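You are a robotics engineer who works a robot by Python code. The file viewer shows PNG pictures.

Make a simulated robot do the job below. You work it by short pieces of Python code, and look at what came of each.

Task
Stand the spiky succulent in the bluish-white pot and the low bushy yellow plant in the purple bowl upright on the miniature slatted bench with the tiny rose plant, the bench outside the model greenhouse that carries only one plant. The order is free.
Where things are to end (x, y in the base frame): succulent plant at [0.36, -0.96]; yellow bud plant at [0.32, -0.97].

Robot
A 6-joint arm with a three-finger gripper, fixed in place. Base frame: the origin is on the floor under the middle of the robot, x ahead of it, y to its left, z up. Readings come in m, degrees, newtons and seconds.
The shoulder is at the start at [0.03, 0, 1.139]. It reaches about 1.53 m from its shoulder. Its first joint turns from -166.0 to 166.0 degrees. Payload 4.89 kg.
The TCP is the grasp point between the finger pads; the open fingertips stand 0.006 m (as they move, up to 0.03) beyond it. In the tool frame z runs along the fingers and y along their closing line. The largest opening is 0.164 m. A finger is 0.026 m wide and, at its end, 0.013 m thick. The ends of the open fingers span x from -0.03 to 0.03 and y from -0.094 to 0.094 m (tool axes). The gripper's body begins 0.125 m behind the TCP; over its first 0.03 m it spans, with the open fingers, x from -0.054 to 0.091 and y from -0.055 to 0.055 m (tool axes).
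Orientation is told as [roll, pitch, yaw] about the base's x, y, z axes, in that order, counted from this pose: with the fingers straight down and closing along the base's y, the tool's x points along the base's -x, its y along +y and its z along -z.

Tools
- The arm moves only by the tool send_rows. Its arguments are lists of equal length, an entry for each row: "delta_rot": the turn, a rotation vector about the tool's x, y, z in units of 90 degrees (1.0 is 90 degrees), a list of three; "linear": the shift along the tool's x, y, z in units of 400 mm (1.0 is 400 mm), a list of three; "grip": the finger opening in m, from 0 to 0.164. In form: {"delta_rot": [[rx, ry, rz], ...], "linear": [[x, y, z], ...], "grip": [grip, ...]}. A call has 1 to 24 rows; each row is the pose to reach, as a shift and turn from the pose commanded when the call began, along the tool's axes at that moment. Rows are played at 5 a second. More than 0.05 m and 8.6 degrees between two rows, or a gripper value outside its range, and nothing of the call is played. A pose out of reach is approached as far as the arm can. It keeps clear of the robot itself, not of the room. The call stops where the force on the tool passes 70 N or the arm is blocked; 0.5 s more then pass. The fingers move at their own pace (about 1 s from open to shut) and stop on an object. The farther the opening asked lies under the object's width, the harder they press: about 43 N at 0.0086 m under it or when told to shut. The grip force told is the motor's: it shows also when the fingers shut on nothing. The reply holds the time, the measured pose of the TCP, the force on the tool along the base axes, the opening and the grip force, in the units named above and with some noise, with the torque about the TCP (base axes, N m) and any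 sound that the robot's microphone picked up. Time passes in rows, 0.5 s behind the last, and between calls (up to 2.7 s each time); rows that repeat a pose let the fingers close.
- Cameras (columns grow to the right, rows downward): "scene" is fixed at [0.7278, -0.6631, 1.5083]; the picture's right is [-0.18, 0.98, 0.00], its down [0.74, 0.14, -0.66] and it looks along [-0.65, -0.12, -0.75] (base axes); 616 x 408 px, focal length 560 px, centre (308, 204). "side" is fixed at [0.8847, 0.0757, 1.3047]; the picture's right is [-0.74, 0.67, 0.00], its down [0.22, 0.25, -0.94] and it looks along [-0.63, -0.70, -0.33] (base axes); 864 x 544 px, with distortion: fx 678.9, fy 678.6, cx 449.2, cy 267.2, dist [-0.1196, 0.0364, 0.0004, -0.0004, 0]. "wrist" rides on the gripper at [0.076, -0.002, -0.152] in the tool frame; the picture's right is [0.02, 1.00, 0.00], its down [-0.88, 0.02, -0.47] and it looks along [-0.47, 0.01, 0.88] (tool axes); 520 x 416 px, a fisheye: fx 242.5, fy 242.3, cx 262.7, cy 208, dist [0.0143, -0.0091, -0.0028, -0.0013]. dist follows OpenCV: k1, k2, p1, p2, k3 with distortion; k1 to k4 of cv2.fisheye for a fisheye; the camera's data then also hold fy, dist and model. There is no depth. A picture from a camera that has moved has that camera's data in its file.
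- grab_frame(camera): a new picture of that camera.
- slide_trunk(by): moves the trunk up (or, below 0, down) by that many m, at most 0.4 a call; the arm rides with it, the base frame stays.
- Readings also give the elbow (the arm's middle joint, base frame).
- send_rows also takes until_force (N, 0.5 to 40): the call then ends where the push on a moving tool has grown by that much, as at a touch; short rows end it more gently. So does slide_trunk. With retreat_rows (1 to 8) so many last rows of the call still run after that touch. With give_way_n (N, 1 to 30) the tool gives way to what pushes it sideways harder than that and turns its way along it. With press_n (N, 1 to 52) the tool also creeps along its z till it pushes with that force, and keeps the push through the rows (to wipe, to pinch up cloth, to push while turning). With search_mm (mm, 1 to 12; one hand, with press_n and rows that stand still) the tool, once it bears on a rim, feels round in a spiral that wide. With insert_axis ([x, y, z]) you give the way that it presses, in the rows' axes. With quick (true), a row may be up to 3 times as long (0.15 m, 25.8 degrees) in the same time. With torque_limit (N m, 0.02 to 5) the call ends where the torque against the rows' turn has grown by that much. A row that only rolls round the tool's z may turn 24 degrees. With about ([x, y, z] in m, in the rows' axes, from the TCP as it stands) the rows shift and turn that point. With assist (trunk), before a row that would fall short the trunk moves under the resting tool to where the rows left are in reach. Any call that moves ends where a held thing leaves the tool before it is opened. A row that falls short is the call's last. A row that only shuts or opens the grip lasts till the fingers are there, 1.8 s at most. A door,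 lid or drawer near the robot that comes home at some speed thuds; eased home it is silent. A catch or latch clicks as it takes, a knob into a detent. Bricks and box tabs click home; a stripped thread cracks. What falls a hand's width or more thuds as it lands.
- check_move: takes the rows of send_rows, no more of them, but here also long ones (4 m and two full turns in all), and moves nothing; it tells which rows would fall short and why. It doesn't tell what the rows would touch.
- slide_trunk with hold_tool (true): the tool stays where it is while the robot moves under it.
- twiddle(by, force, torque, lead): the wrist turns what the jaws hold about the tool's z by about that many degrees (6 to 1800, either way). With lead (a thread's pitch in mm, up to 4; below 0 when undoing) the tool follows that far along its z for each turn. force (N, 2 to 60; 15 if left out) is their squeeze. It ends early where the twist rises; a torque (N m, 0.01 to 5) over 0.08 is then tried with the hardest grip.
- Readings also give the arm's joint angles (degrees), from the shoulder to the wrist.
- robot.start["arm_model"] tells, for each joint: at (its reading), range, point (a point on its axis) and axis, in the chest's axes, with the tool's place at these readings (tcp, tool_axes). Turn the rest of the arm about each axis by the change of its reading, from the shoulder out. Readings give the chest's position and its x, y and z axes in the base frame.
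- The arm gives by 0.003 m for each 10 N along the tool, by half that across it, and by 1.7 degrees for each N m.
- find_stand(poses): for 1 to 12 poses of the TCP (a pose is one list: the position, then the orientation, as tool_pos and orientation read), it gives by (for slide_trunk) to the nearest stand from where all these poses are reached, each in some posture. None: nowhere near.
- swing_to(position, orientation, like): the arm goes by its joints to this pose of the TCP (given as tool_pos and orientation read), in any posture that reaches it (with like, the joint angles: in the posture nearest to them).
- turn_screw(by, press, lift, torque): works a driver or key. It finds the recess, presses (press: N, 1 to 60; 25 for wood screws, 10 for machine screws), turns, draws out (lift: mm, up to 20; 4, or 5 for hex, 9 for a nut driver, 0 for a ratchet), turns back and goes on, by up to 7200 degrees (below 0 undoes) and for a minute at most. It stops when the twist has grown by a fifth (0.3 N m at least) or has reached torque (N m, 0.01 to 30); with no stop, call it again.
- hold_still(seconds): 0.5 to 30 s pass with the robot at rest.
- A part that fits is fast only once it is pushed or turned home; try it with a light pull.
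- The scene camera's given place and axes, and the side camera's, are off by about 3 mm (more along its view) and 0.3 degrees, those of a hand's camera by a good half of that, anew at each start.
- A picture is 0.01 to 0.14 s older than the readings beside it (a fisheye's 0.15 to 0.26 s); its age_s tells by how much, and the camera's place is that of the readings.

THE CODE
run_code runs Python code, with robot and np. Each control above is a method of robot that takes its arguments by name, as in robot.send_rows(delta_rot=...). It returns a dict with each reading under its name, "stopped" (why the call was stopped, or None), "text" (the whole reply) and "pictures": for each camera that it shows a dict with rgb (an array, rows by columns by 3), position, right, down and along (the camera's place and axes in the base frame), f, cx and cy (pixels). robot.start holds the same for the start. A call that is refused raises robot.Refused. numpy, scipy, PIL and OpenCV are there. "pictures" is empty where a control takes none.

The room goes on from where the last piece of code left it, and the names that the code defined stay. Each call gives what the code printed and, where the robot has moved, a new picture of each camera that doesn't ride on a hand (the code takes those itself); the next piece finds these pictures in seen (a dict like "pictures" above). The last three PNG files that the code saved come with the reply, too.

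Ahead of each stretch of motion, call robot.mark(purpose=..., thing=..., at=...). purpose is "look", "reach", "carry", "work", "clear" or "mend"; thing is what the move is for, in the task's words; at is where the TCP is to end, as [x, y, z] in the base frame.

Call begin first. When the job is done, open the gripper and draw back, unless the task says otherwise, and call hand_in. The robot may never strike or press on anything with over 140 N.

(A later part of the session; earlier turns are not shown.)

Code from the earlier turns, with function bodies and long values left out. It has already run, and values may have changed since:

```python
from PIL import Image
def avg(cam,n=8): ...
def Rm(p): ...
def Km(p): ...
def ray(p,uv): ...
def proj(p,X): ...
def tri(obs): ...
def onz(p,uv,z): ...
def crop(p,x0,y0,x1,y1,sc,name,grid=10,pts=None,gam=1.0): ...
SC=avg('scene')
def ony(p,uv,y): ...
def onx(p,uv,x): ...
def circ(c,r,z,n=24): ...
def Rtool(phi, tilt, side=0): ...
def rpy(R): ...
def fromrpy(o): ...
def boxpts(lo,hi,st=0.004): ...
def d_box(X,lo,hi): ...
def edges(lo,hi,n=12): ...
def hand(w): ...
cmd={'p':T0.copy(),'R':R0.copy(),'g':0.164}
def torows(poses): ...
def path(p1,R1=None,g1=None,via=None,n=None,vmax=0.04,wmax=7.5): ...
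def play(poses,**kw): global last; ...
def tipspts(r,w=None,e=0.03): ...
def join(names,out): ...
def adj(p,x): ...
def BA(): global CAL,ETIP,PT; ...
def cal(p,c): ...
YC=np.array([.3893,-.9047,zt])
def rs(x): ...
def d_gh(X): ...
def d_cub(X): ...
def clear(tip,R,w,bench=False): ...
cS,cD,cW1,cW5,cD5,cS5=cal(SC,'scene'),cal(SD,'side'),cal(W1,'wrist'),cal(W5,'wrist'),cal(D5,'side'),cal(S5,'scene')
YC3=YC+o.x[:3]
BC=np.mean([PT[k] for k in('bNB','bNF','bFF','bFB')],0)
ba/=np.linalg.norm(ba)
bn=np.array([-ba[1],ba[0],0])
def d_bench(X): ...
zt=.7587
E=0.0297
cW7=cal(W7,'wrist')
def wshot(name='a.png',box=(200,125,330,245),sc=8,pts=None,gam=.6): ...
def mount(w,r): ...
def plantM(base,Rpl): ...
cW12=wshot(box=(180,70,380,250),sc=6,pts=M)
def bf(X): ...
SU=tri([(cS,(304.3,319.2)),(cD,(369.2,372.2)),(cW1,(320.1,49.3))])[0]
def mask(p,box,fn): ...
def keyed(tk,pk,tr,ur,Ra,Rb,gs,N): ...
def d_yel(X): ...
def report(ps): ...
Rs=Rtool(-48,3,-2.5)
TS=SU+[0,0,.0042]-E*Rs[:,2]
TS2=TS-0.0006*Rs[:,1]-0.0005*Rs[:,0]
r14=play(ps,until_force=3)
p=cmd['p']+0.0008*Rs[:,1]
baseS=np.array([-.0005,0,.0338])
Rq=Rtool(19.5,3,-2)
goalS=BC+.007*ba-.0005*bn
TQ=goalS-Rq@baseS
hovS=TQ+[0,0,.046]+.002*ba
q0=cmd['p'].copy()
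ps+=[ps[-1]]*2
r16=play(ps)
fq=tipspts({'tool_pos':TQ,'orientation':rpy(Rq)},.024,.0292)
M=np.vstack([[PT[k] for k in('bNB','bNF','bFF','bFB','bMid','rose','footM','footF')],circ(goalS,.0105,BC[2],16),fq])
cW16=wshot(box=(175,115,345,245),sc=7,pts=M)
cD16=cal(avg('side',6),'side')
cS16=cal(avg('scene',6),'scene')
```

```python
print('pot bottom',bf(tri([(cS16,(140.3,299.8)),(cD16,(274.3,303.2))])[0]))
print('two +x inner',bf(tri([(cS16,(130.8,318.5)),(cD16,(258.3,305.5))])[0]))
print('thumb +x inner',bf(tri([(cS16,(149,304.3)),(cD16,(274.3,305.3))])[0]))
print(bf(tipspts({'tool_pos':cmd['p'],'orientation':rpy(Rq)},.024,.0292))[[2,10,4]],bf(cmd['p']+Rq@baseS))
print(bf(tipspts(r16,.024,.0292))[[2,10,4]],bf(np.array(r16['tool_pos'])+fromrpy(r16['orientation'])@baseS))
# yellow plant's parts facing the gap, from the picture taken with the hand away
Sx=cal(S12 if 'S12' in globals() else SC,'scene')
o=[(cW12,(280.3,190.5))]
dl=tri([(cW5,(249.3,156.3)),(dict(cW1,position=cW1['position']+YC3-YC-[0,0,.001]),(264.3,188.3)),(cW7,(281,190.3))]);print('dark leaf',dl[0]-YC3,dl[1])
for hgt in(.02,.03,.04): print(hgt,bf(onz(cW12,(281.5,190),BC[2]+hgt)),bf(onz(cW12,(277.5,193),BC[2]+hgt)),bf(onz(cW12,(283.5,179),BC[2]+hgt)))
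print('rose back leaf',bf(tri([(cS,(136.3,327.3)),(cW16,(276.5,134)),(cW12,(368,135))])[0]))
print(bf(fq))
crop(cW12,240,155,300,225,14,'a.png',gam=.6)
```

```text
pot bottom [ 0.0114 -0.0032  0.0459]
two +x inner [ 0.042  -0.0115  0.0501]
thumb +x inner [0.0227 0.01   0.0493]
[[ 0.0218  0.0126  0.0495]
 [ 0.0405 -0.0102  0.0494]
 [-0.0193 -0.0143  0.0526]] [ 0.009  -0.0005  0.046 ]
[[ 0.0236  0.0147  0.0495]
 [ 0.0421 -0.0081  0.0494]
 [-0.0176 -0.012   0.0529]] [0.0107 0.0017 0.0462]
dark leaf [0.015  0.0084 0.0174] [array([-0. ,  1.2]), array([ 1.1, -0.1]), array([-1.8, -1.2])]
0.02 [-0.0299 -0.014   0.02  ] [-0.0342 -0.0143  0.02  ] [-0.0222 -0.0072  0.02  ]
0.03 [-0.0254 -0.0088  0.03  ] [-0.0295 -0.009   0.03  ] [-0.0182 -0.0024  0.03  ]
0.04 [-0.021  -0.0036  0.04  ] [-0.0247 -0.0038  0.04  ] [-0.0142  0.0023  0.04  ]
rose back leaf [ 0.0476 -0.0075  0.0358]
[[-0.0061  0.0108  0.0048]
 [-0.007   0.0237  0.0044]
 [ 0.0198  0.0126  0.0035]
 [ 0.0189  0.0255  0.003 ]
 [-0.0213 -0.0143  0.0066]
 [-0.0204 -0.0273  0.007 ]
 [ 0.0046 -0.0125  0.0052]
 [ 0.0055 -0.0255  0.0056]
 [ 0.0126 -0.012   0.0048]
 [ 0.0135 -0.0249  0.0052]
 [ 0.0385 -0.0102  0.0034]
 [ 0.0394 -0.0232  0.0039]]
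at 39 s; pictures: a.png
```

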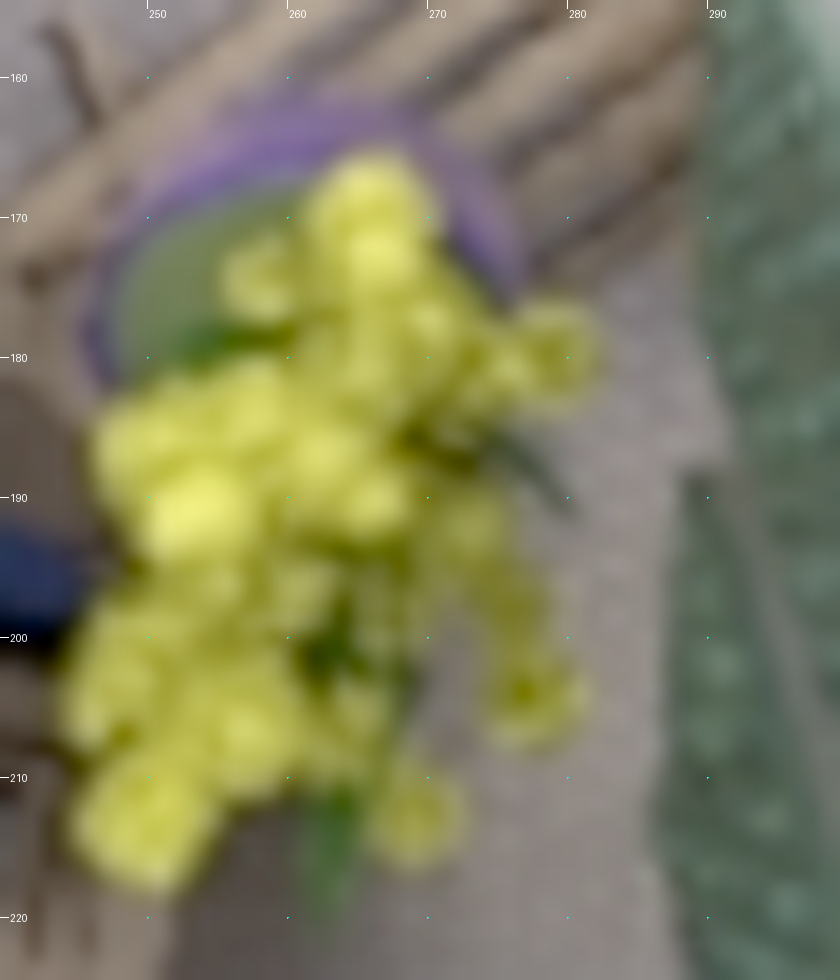

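```python
goalS=BC+.005*ba+.0005*bn; TQ=goalS-Rq@baseS
robot.mark(purpose='carry',thing='succulent in the bluish-white pot',at=TQ.tolist())
q0=cmd['p'].copy();g=cmd['g']
ps=[]
for hgt,f in((.043,.4),(.038,.8),(.032,.95),(.025,1),(.018,1),(.012,1),(.008,1),(.006,1),(.006,1)):
    p=q0+(TQ-q0)*f;p[2]=TQ[2]+hgt;ps.append((p,Rq,g))
r17=play(ps,until_force=3)
M=np.vstack([[PT[k] for k in('bNB','bNF','bFF','bFB','bMid','rose')],circ(goalS,.0105,BC[2],16)])
cW17=wshot(box=(195,115,335,255),sc=7,pts=M)
cD17=cal(avg('side',6),'side');cS17=cal(avg('scene',6),'scene')
Mb=circ(BC+.005*ba,.0105,BC[2]+.006,16)
crop(cS17,110,255,190,350,8,'c1.png',gam=.7,pts=proj(cS17,Mb));crop(cD17,245,270,320,345,10,'c2.png',gam=.7,pts=proj(cD17,Mb));join(['c1.png','c2.png'],'b.png')
```

```text
time: 40.9
tool_pos: [0.3633, -0.96, 0.8311]
orientation: [2.1, -3.4, -160.7]
wrist_force: [0.9, -0.2, 0.1]
torque: [0.04, 0.02, 0.0]
width: 0.0235
finger_force: 8.5
joint angles: [69.8, 55.0, 0.0, 130.1, -3.3, 87.8, 90.9]
elbow: [0.1972, -0.4575, 1.4781]
joints allow a turn about the tool's z of: [80.0, -260.0]
trunk travel left (down, up): [-0.186, 0.204]
chest position: [0.0016, -0.0005, 1.1402]
chest axes: [[1.0, 0.0, 0.0], [0.0, 1.0, 0.0001], [0.0, -0.0001, 1.0]]
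cmd [ 0.363  -0.9599  0.8306] [   2.    -3.  -160.5]
at 41 s; pictures: scene, side, a.png, b.png
```

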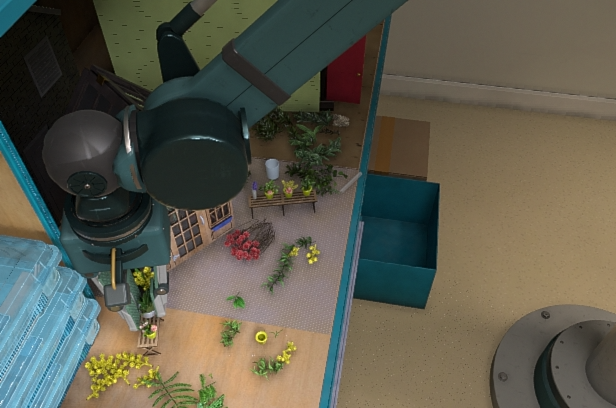

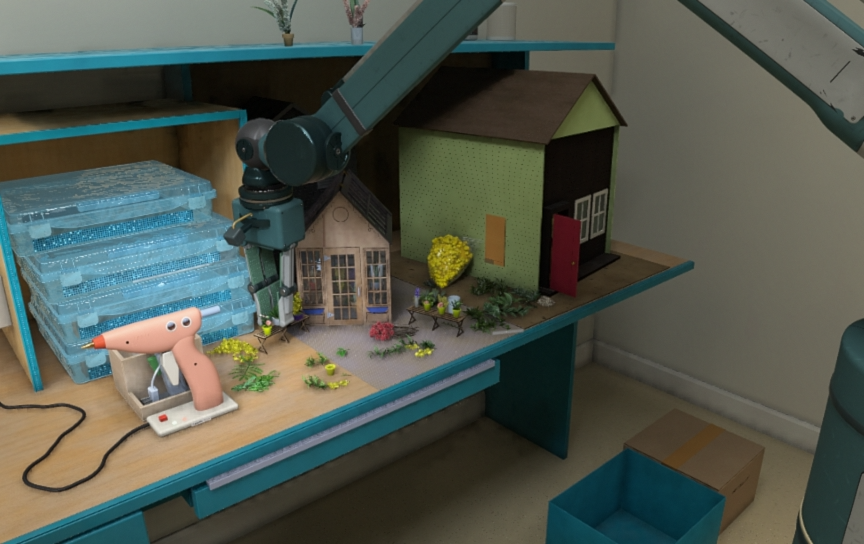

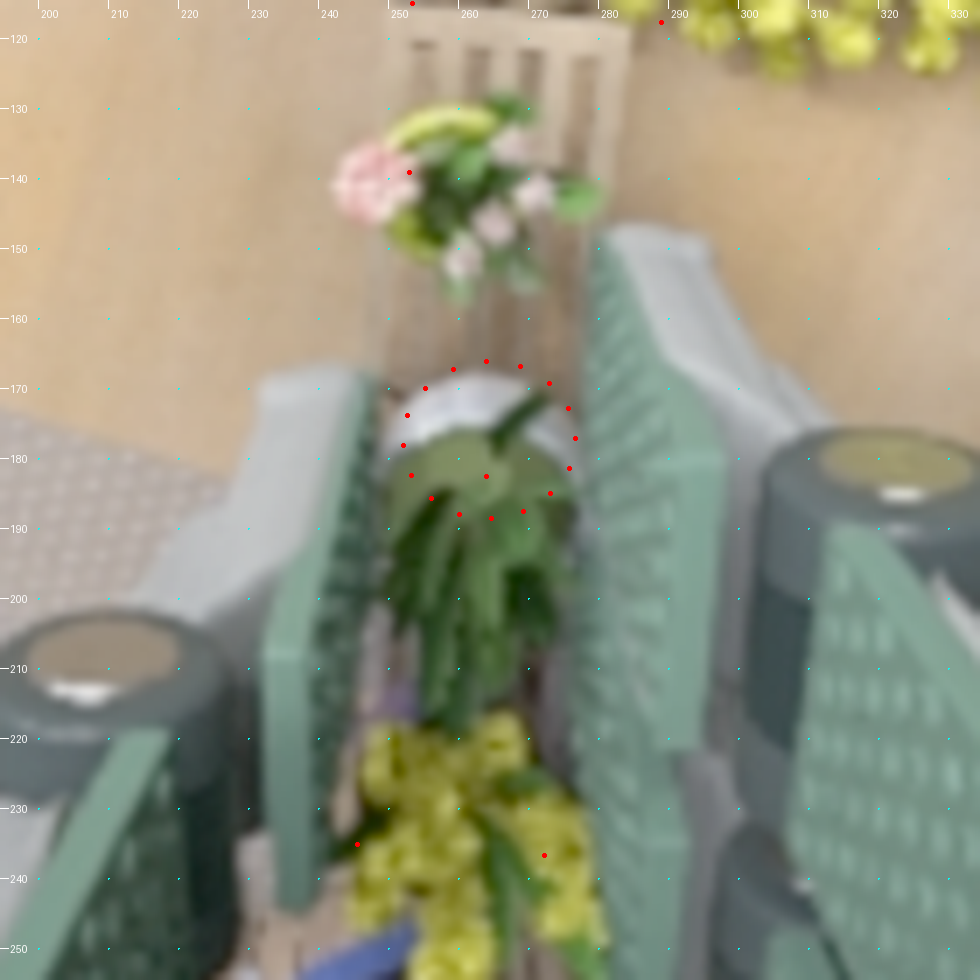

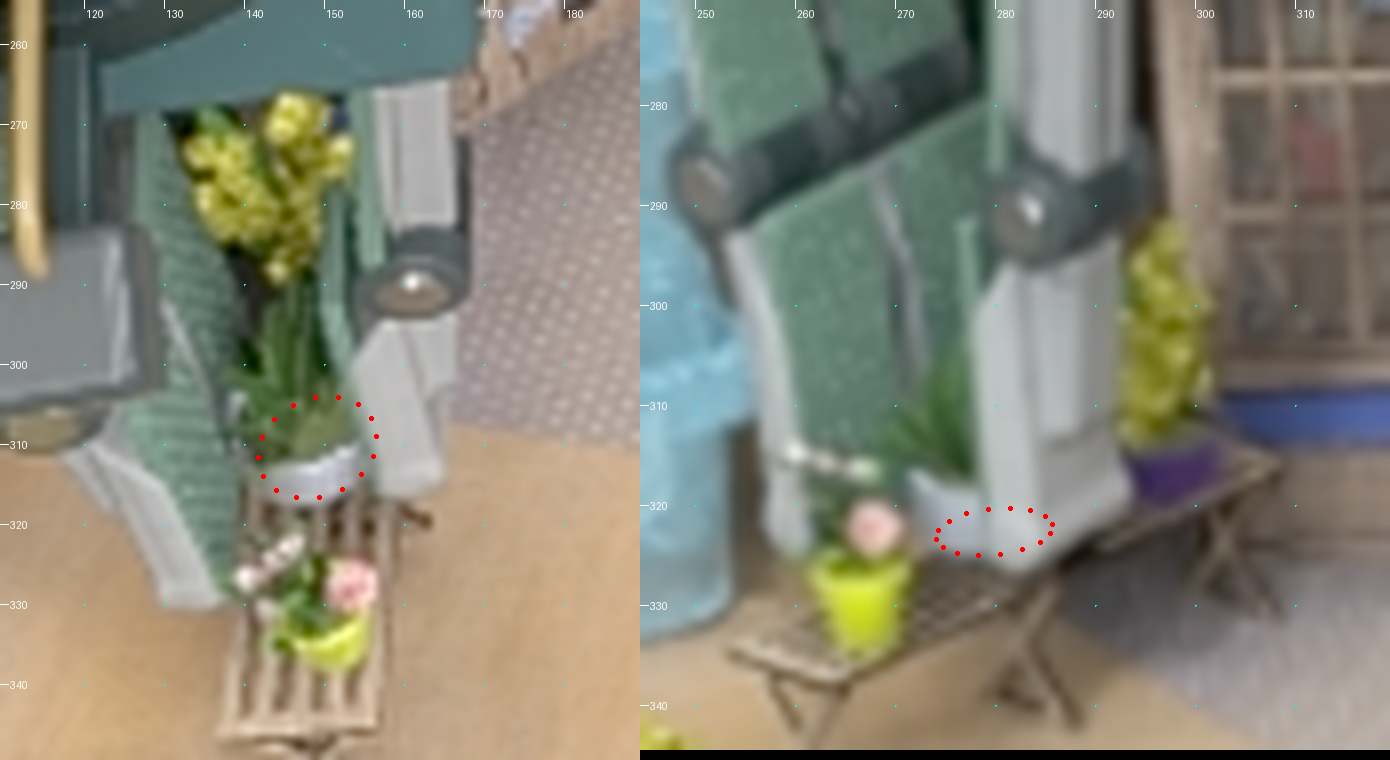

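```python
p0=cmd['p'].copy()
ps=[(p0+.0007*bn*min(1,d/.003)-[0,0,d],Rq,cmd['g']) for d in(.0015,.003,.004,.0048,.0055,.0062,.0069,.0076,.0083)]
r18=play(ps,until_force=1.5)
cW18=wshot(box=(195,115,335,255),sc=7)
cD18=cal(avg('side',6),'side');cS18=cal(avg('scene',6),'scene')
crop(cS18,110,255,190,350,8,'c1.png',gam=.7);crop(cD18,245,270,320,345,10,'c2.png',gam=.7);join(['c1.png','c2.png'],'b.png')
```

```text
time: 42.8
tool_pos: [0.3634, -0.9579, 0.8261]
orientation: [2.1, -3.4, -160.7]
wrist_force: [0.0, 0.4, 0.6]
torque: [0.01, -0.03, 0.02]
width: 0.0235
finger_force: 8.2
joint angles: [69.8, 55.3, 0.0, 130.5, -3.3, 87.9, 90.9]
elbow: [0.1989, -0.4543, 1.4767]
joints allow a turn about the tool's z of: [80.0, -260.0]
trunk travel left (down, up): [-0.186, 0.204]
chest position: [0.0016, -0.0004, 1.1403]
chest axes: [[1.0, 0.0, 0.0], [0.0, 1.0, 0.0], [0.0, 0.0, 1.0]]
stopped in row 7: the force on the tool changed by as much as was asked; the commanded pose now lies on the row's line, as far along as the tool got
cmd [ 0.3634 -0.9579  0.8261] [   2.1   -3.4 -160.7]
at 43 s; pictures: scene, side, a.png, b.png
```

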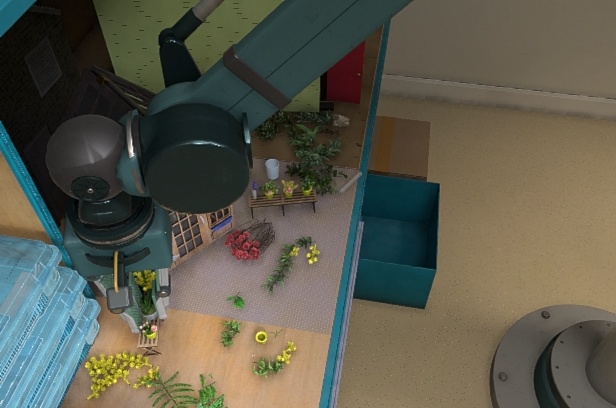

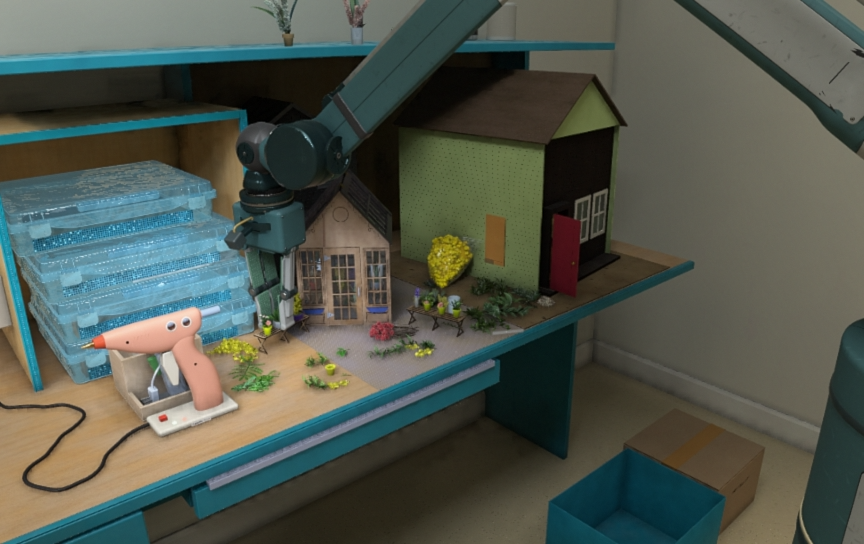

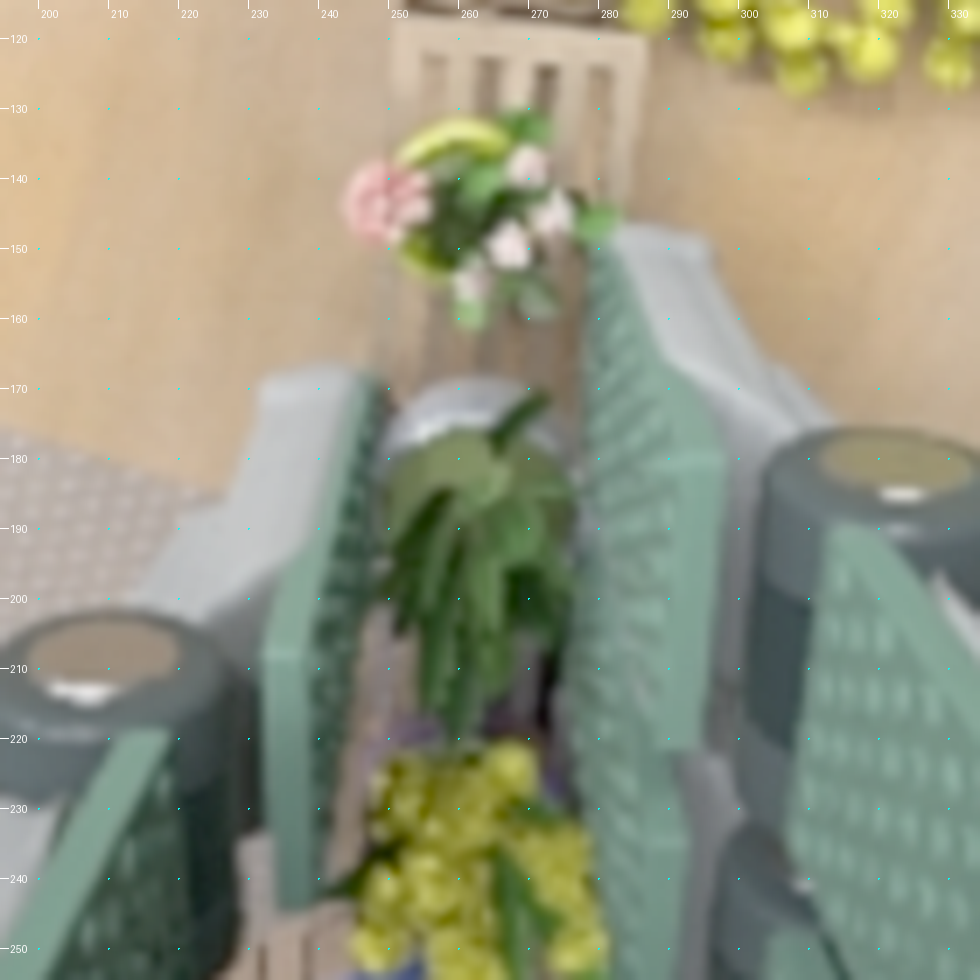

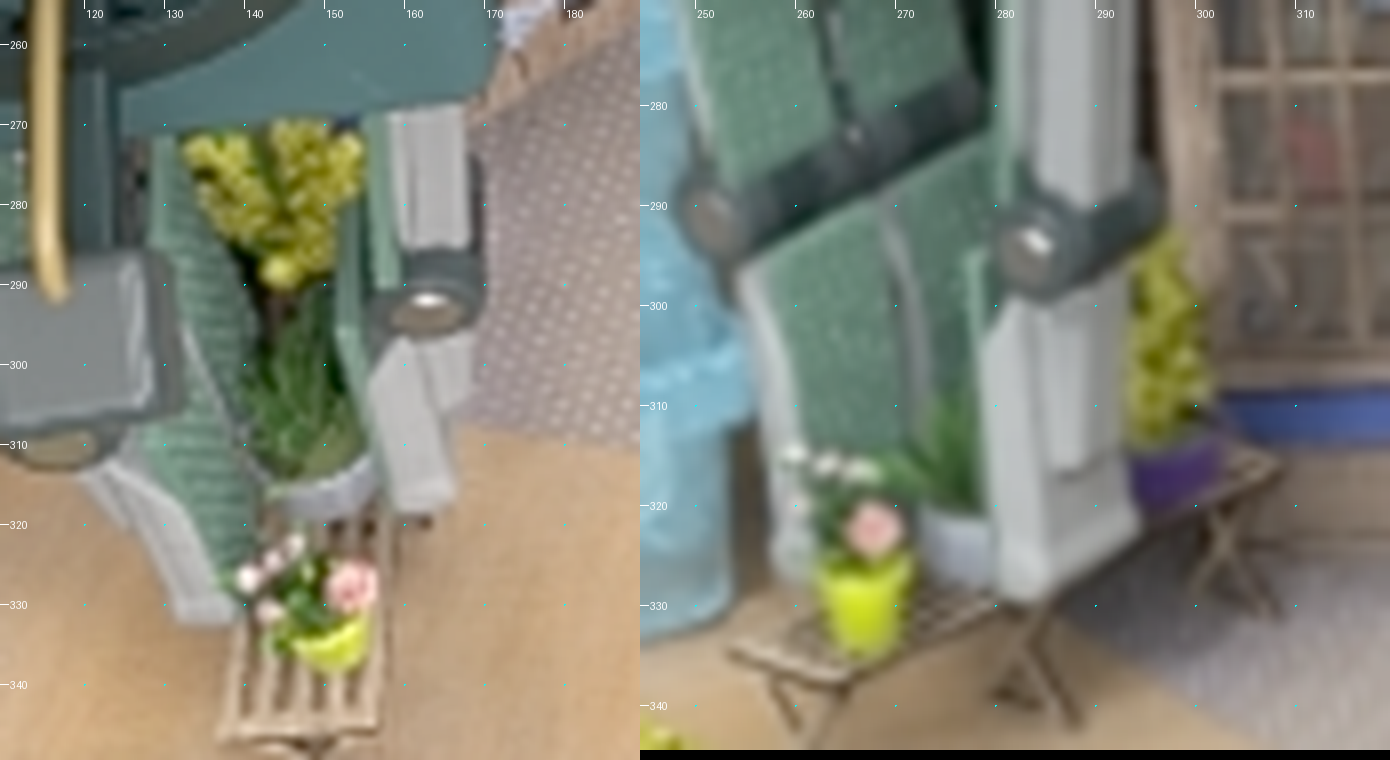

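```python
cmd['R']=Rq.copy(); cmd['p']=np.array([.3629,-.9591,.8255]); p0=cmd['p'].copy()
END=np.array([.355,-.775,.925])
robot.mark(purpose='clear',thing='succulent in the bluish-white pot',at=END.tolist())
r19=play([(p0+[0,0,dz],Rq,g) for dz,g in((0,.025),(0,.0285),(.0003,.032),(.0008,.0365),(.0008,.0365))])
cW19=wshot(box=(195,115,335,255),sc=7)
cD19=cal(avg('side',6),'side');cS19=cal(avg('scene',6),'scene')
crop(cS19,110,255,190,350,8,'c1.png',gam=.7);crop(cD19,245,270,320,345,10,'c2.png',gam=.7);join(['c1.png','c2.png'],'b.png')
q0=cmd['p'].copy()
ps=keyed([0,1,3,6,9,14,16],[q0,q0+[0,0,.004],q0+[0,0,.023],q0+[0,.002,.054],[.362,-.925,.892],[.356,-.795,.920],END],[0,16],[0,1],Rq,Rq,(.0365,.0365),16)
ps=[(p,R,.0365+(.10-.0365)*np.clip((i-9)/5,0,1)) for i,(p,R,g) in enumerate(ps)]
report(ps)
```

```text
time: 44.2
tool_pos: [0.3638, -0.958, 0.8264]
orientation: [2.1, -3.4, -160.7]
wrist_force: [0.1, -0.1, -0.3]
torque: [0.03, 0.04, -0.03]
width: 0.037
finger_force: 0.0
joint angles: [69.8, 55.2, 0.0, 130.4, -3.3, 87.9, 90.9]
elbow: [0.1989, -0.4543, 1.4767]
joints allow a turn about the tool's z of: [80.0, -260.0]
trunk travel left (down, up): [-0.186, 0.204]
chest position: [0.0016, -0.0004, 1.1403]
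chest axes: [[1.0, 0.0, 0.0], [0.0, 1.0, 0.0], [0.0, 0.0, 1.0]]
cmd [ 0.3629 -0.9591  0.8263] [   2.    -3.  -160.5]
[ 0.3629 -0.9591  0.8303] 0.004 0.0 32 13 2 0
[ 0.3629 -0.9591  0.8387] 0.008 0.0 32 14 2 0
[ 0.3629 -0.9591  0.8493] 0.011 0.0 32 18 2 0
[ 0.3629 -0.9589  0.8605] 0.011 0.0 32 18 2 0
[ 0.3629 -0.9582  0.8719] 0.011 0.0 33 19 11 2
[ 0.3629 -0.9571  0.8803] 0.008 0.0 33 20 19 11
[ 0.3628 -0.9515  0.8848] 0.007 0.0 35 22 24 15
[ 0.3624 -0.9396  0.8882] 0.012 0.0 38 19 27 18
[ 0.362 -0.925  0.892] 0.015 0.0 44 15 31 23
[ 0.3612 -0.9043  0.8973] 0.021 0.0 58 18 38 31
[ 0.3599 -0.8752  0.9035] 0.03 0.0 76 45 53 48
[ 0.3584 -0.8435  0.91  ] 0.032 0.0 96 76 73 70
[ 0.357  -0.8149  0.9157] 0.029 0.0 115 105 93 92
[ 0.356 -0.795  0.92 ] 0.02 0.0 127 124 106 106
[ 0.3554 -0.783   0.9229] 0.012 0.0 132 136 113 113
[ 0.355 -0.775  0.925] 0.008 0.0 138 144 120 121
at 44 s; pictures: scene, side, a.png, b.png
```

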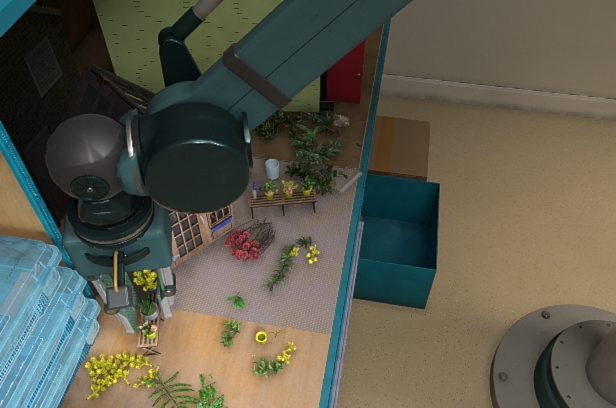

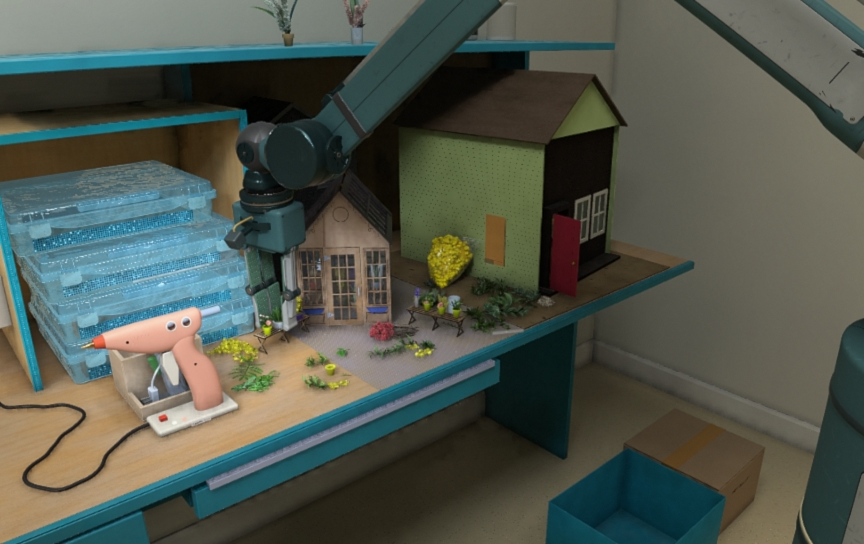

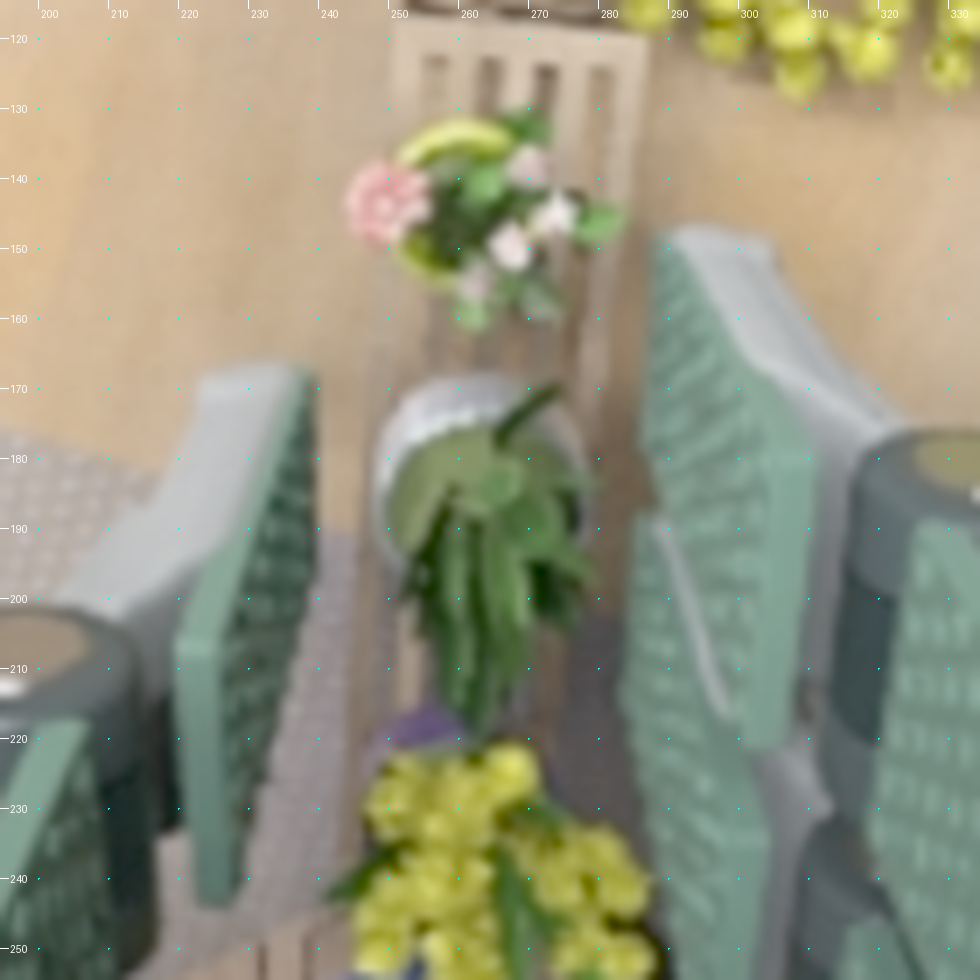

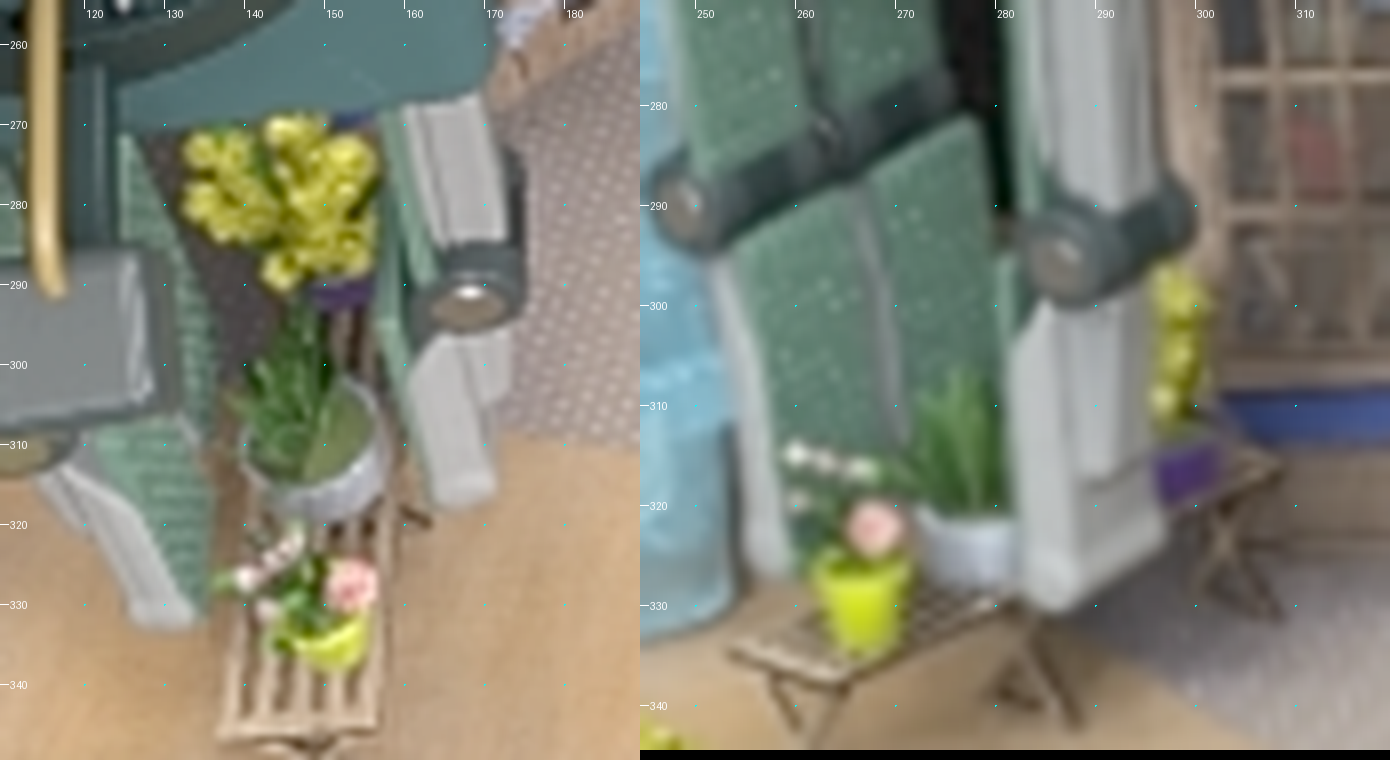

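```python
END=np.array([.33,-.70,.95])
robot.mark(purpose='clear',thing='succulent in the bluish-white pot',at=END.tolist())
ps=keyed([0,1,3,6,9,16,18],[q0,q0+[0,0,.004],q0+[0,0,.023],q0+[0,.0015,.052],[.362,-.922,.885],[.335,-.727,.943],END],[0,18],[0,1],Rq,Rq,(.037,.037),18)
ps=[(p,R,.037+(.16-.037)*np.clip((i-9)/7,0,1)) for i,(p,R,g) in enumerate(ps)]
report(ps[5:12])
r20=play(ps)
cDf=cal(avg('side',6),'side');cSf=cal(avg('scene',6),'scene')
crop(cSf,115,250,190,360,8,'c1.png',gam=.8);crop(cDf,245,280,325,360,11,'c2.png',gam=.8);join(['c1.png','c2.png'],'a.png')
def diff(a,b,n):
    A=a['rgb'].astype(float);B=b['rgb'].astype(float);B*=np.median((A+5)/(B+5));Image.fromarray(np.clip(np.abs(A-B)*3,0,255).astype(np.uint8)).save(n)
diff(cS,cSf,'c1.png');diff(cD,cDf,'c2.png');join(['c1.png','c2.png'],'b.png')
```

```text
[ 0.3629 -0.9576  0.8783] 0.052 0.0 33 19 17 9
[ 0.3628 -0.9515  0.8809] 0.007 0.0 35 25 20 11
[ 0.3625 -0.938   0.8826] 0.014 0.0 39 24 22 13
[ 0.362 -0.922  0.885] 0.016 0.0 45 22 24 16
[ 0.3605 -0.9017  0.8901] 0.021 0.0 59 25 31 25
[ 0.3573 -0.8742  0.898 ] 0.029 0.0 74 47 47 42
[ 0.353  -0.8423  0.9077] 0.034 0.0 91 78 70 66
time: 48.2
tool_pos: [0.3312, -0.6993, 0.9489]
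orientation: [2.2, -3.1, -160.5]
wrist_force: [-0.2, 0.0, -0.2]
torque: [-0.07, 0.01, 0.03]
width: 0.1596
finger_force: 0.1
joint angles: [65.4, 29.2, 0.0, 138.6, -3.3, 88.1, 95.1]
elbow: [0.1507, -0.2637, 1.6596]
joints allow a turn about the tool's z of: [70.0, -260.0]
trunk travel left (down, up): [-0.186, 0.204]
chest position: [0.0016, -0.0003, 1.1402]
chest axes: [[1.0, 0.0, 0.0], [0.0, 1.0, -0.0001], [0.0, 0.0001, 1.0]]
cmd [ 0.33 -0.7   0.95] [   2.    -3.  -160.5]
at 48 s; pictures: scene, side, a.png, b.png
```

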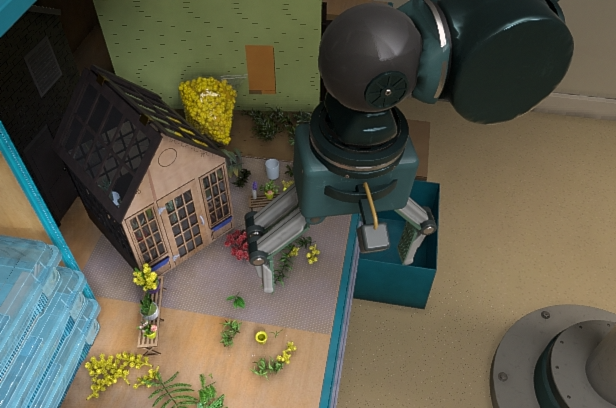

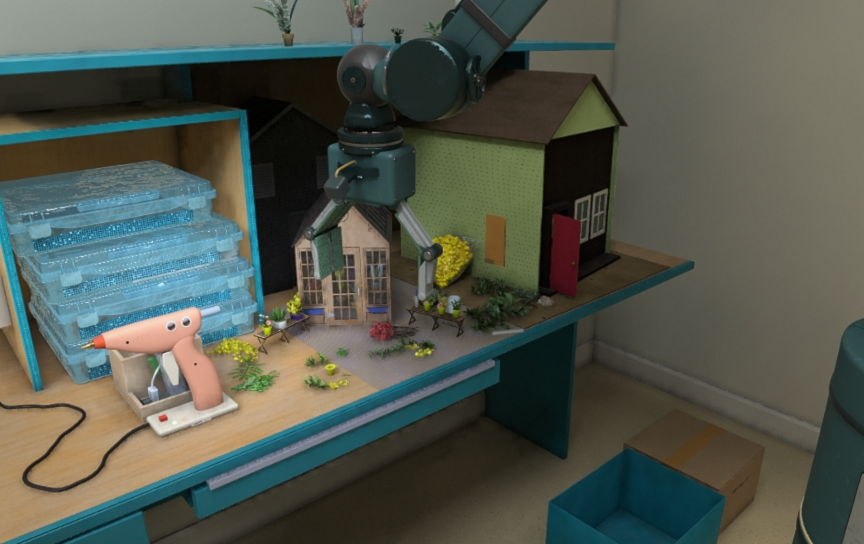

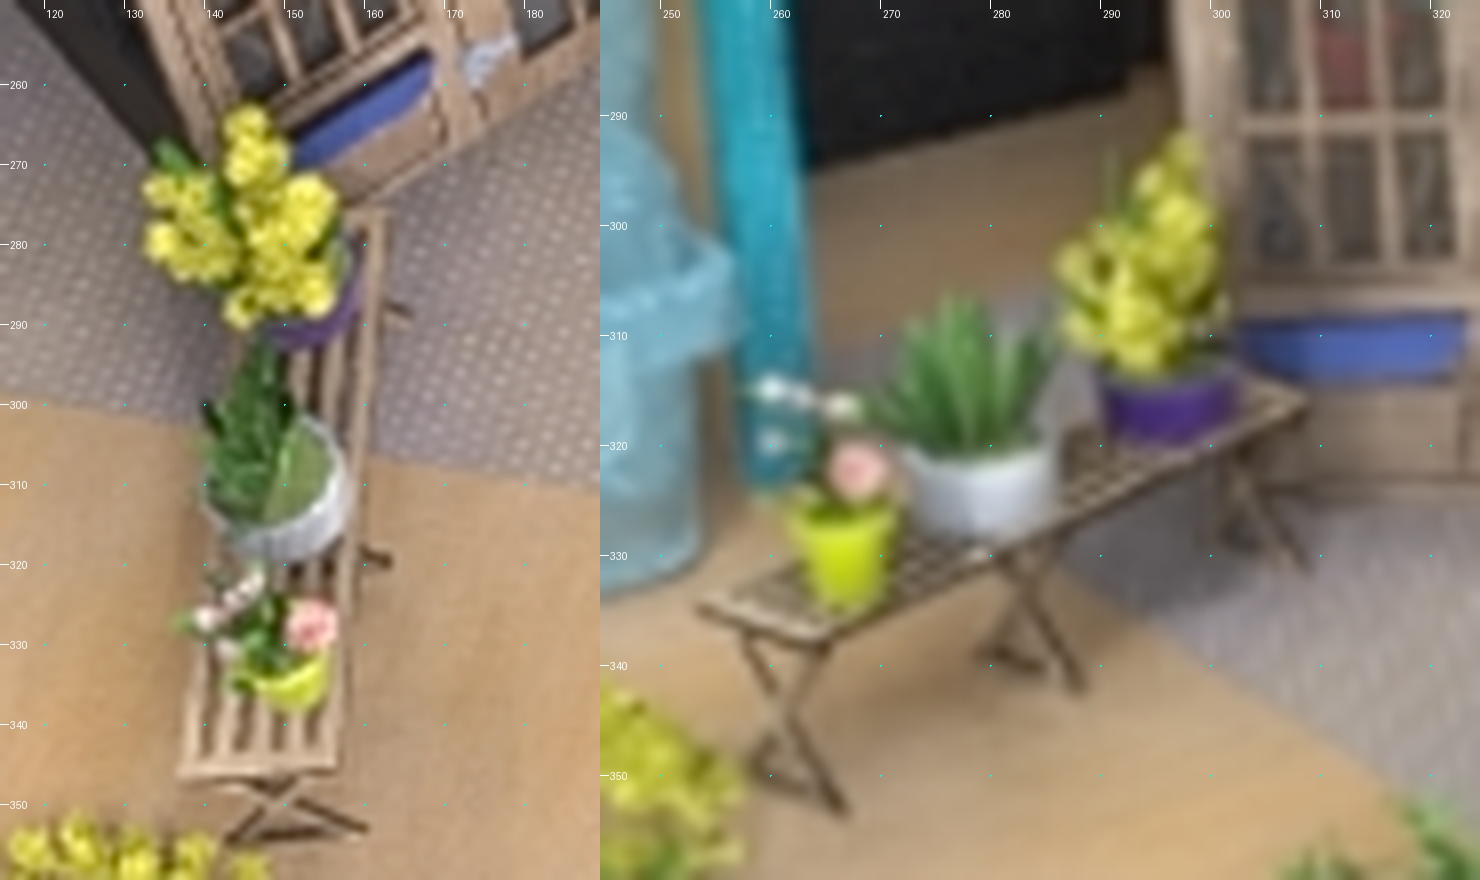

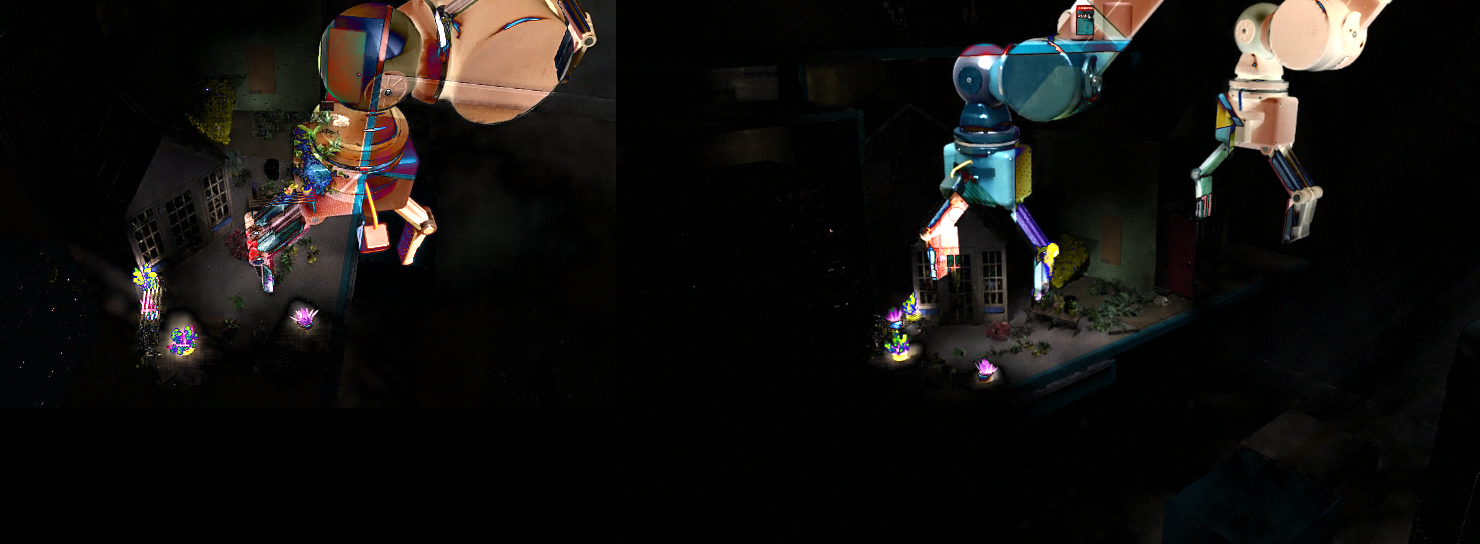

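```python
for k,o in {'succulent base':[(cSf,(150.2,313.3)),(cDf,(279.3,325.9))],'succulent rim':[(cSf,(148.2,309)),(cDf,(278.7,319.5))],'yellow base':[(cSf,(152.2,287)),(cDf,(296.2,317.6))],'rose bloom':[(cSf,(153.4,327.7)),(cDf,(268,322.1))]}.items():
    X,e=tri(o);print(k,X,bf(X),e)
print(PT['rose'])
```

```text
succulent base [ 0.3633 -0.9614  0.7915] [0.0071 0.0003 0.0006] [array([-0.1,  0.2]), array([ 0.2, -0.1])]
succulent rim [ 0.3635 -0.9614  0.8042] [0.0073 0.0002 0.0133] [array([-0.1,  0.1]), array([ 0.1, -0. ])]
yellow base [ 0.3203 -0.9747  0.7911] [-0.038  -0.001   0.0003] [array([-0.2,  0.3]), array([ 0.2, -0.1])]
rose bloom [ 0.3962 -0.9387  0.8163] [0.0448 0.0134 0.0254] [array([-0.,  0.]), array([ 0., -0.])]
[ 0.3965 -0.9387  0.8167]
at 48 s; pictures: none, as the robot has not moved
```

Request:
hand_in()

```text
Handed in.
```

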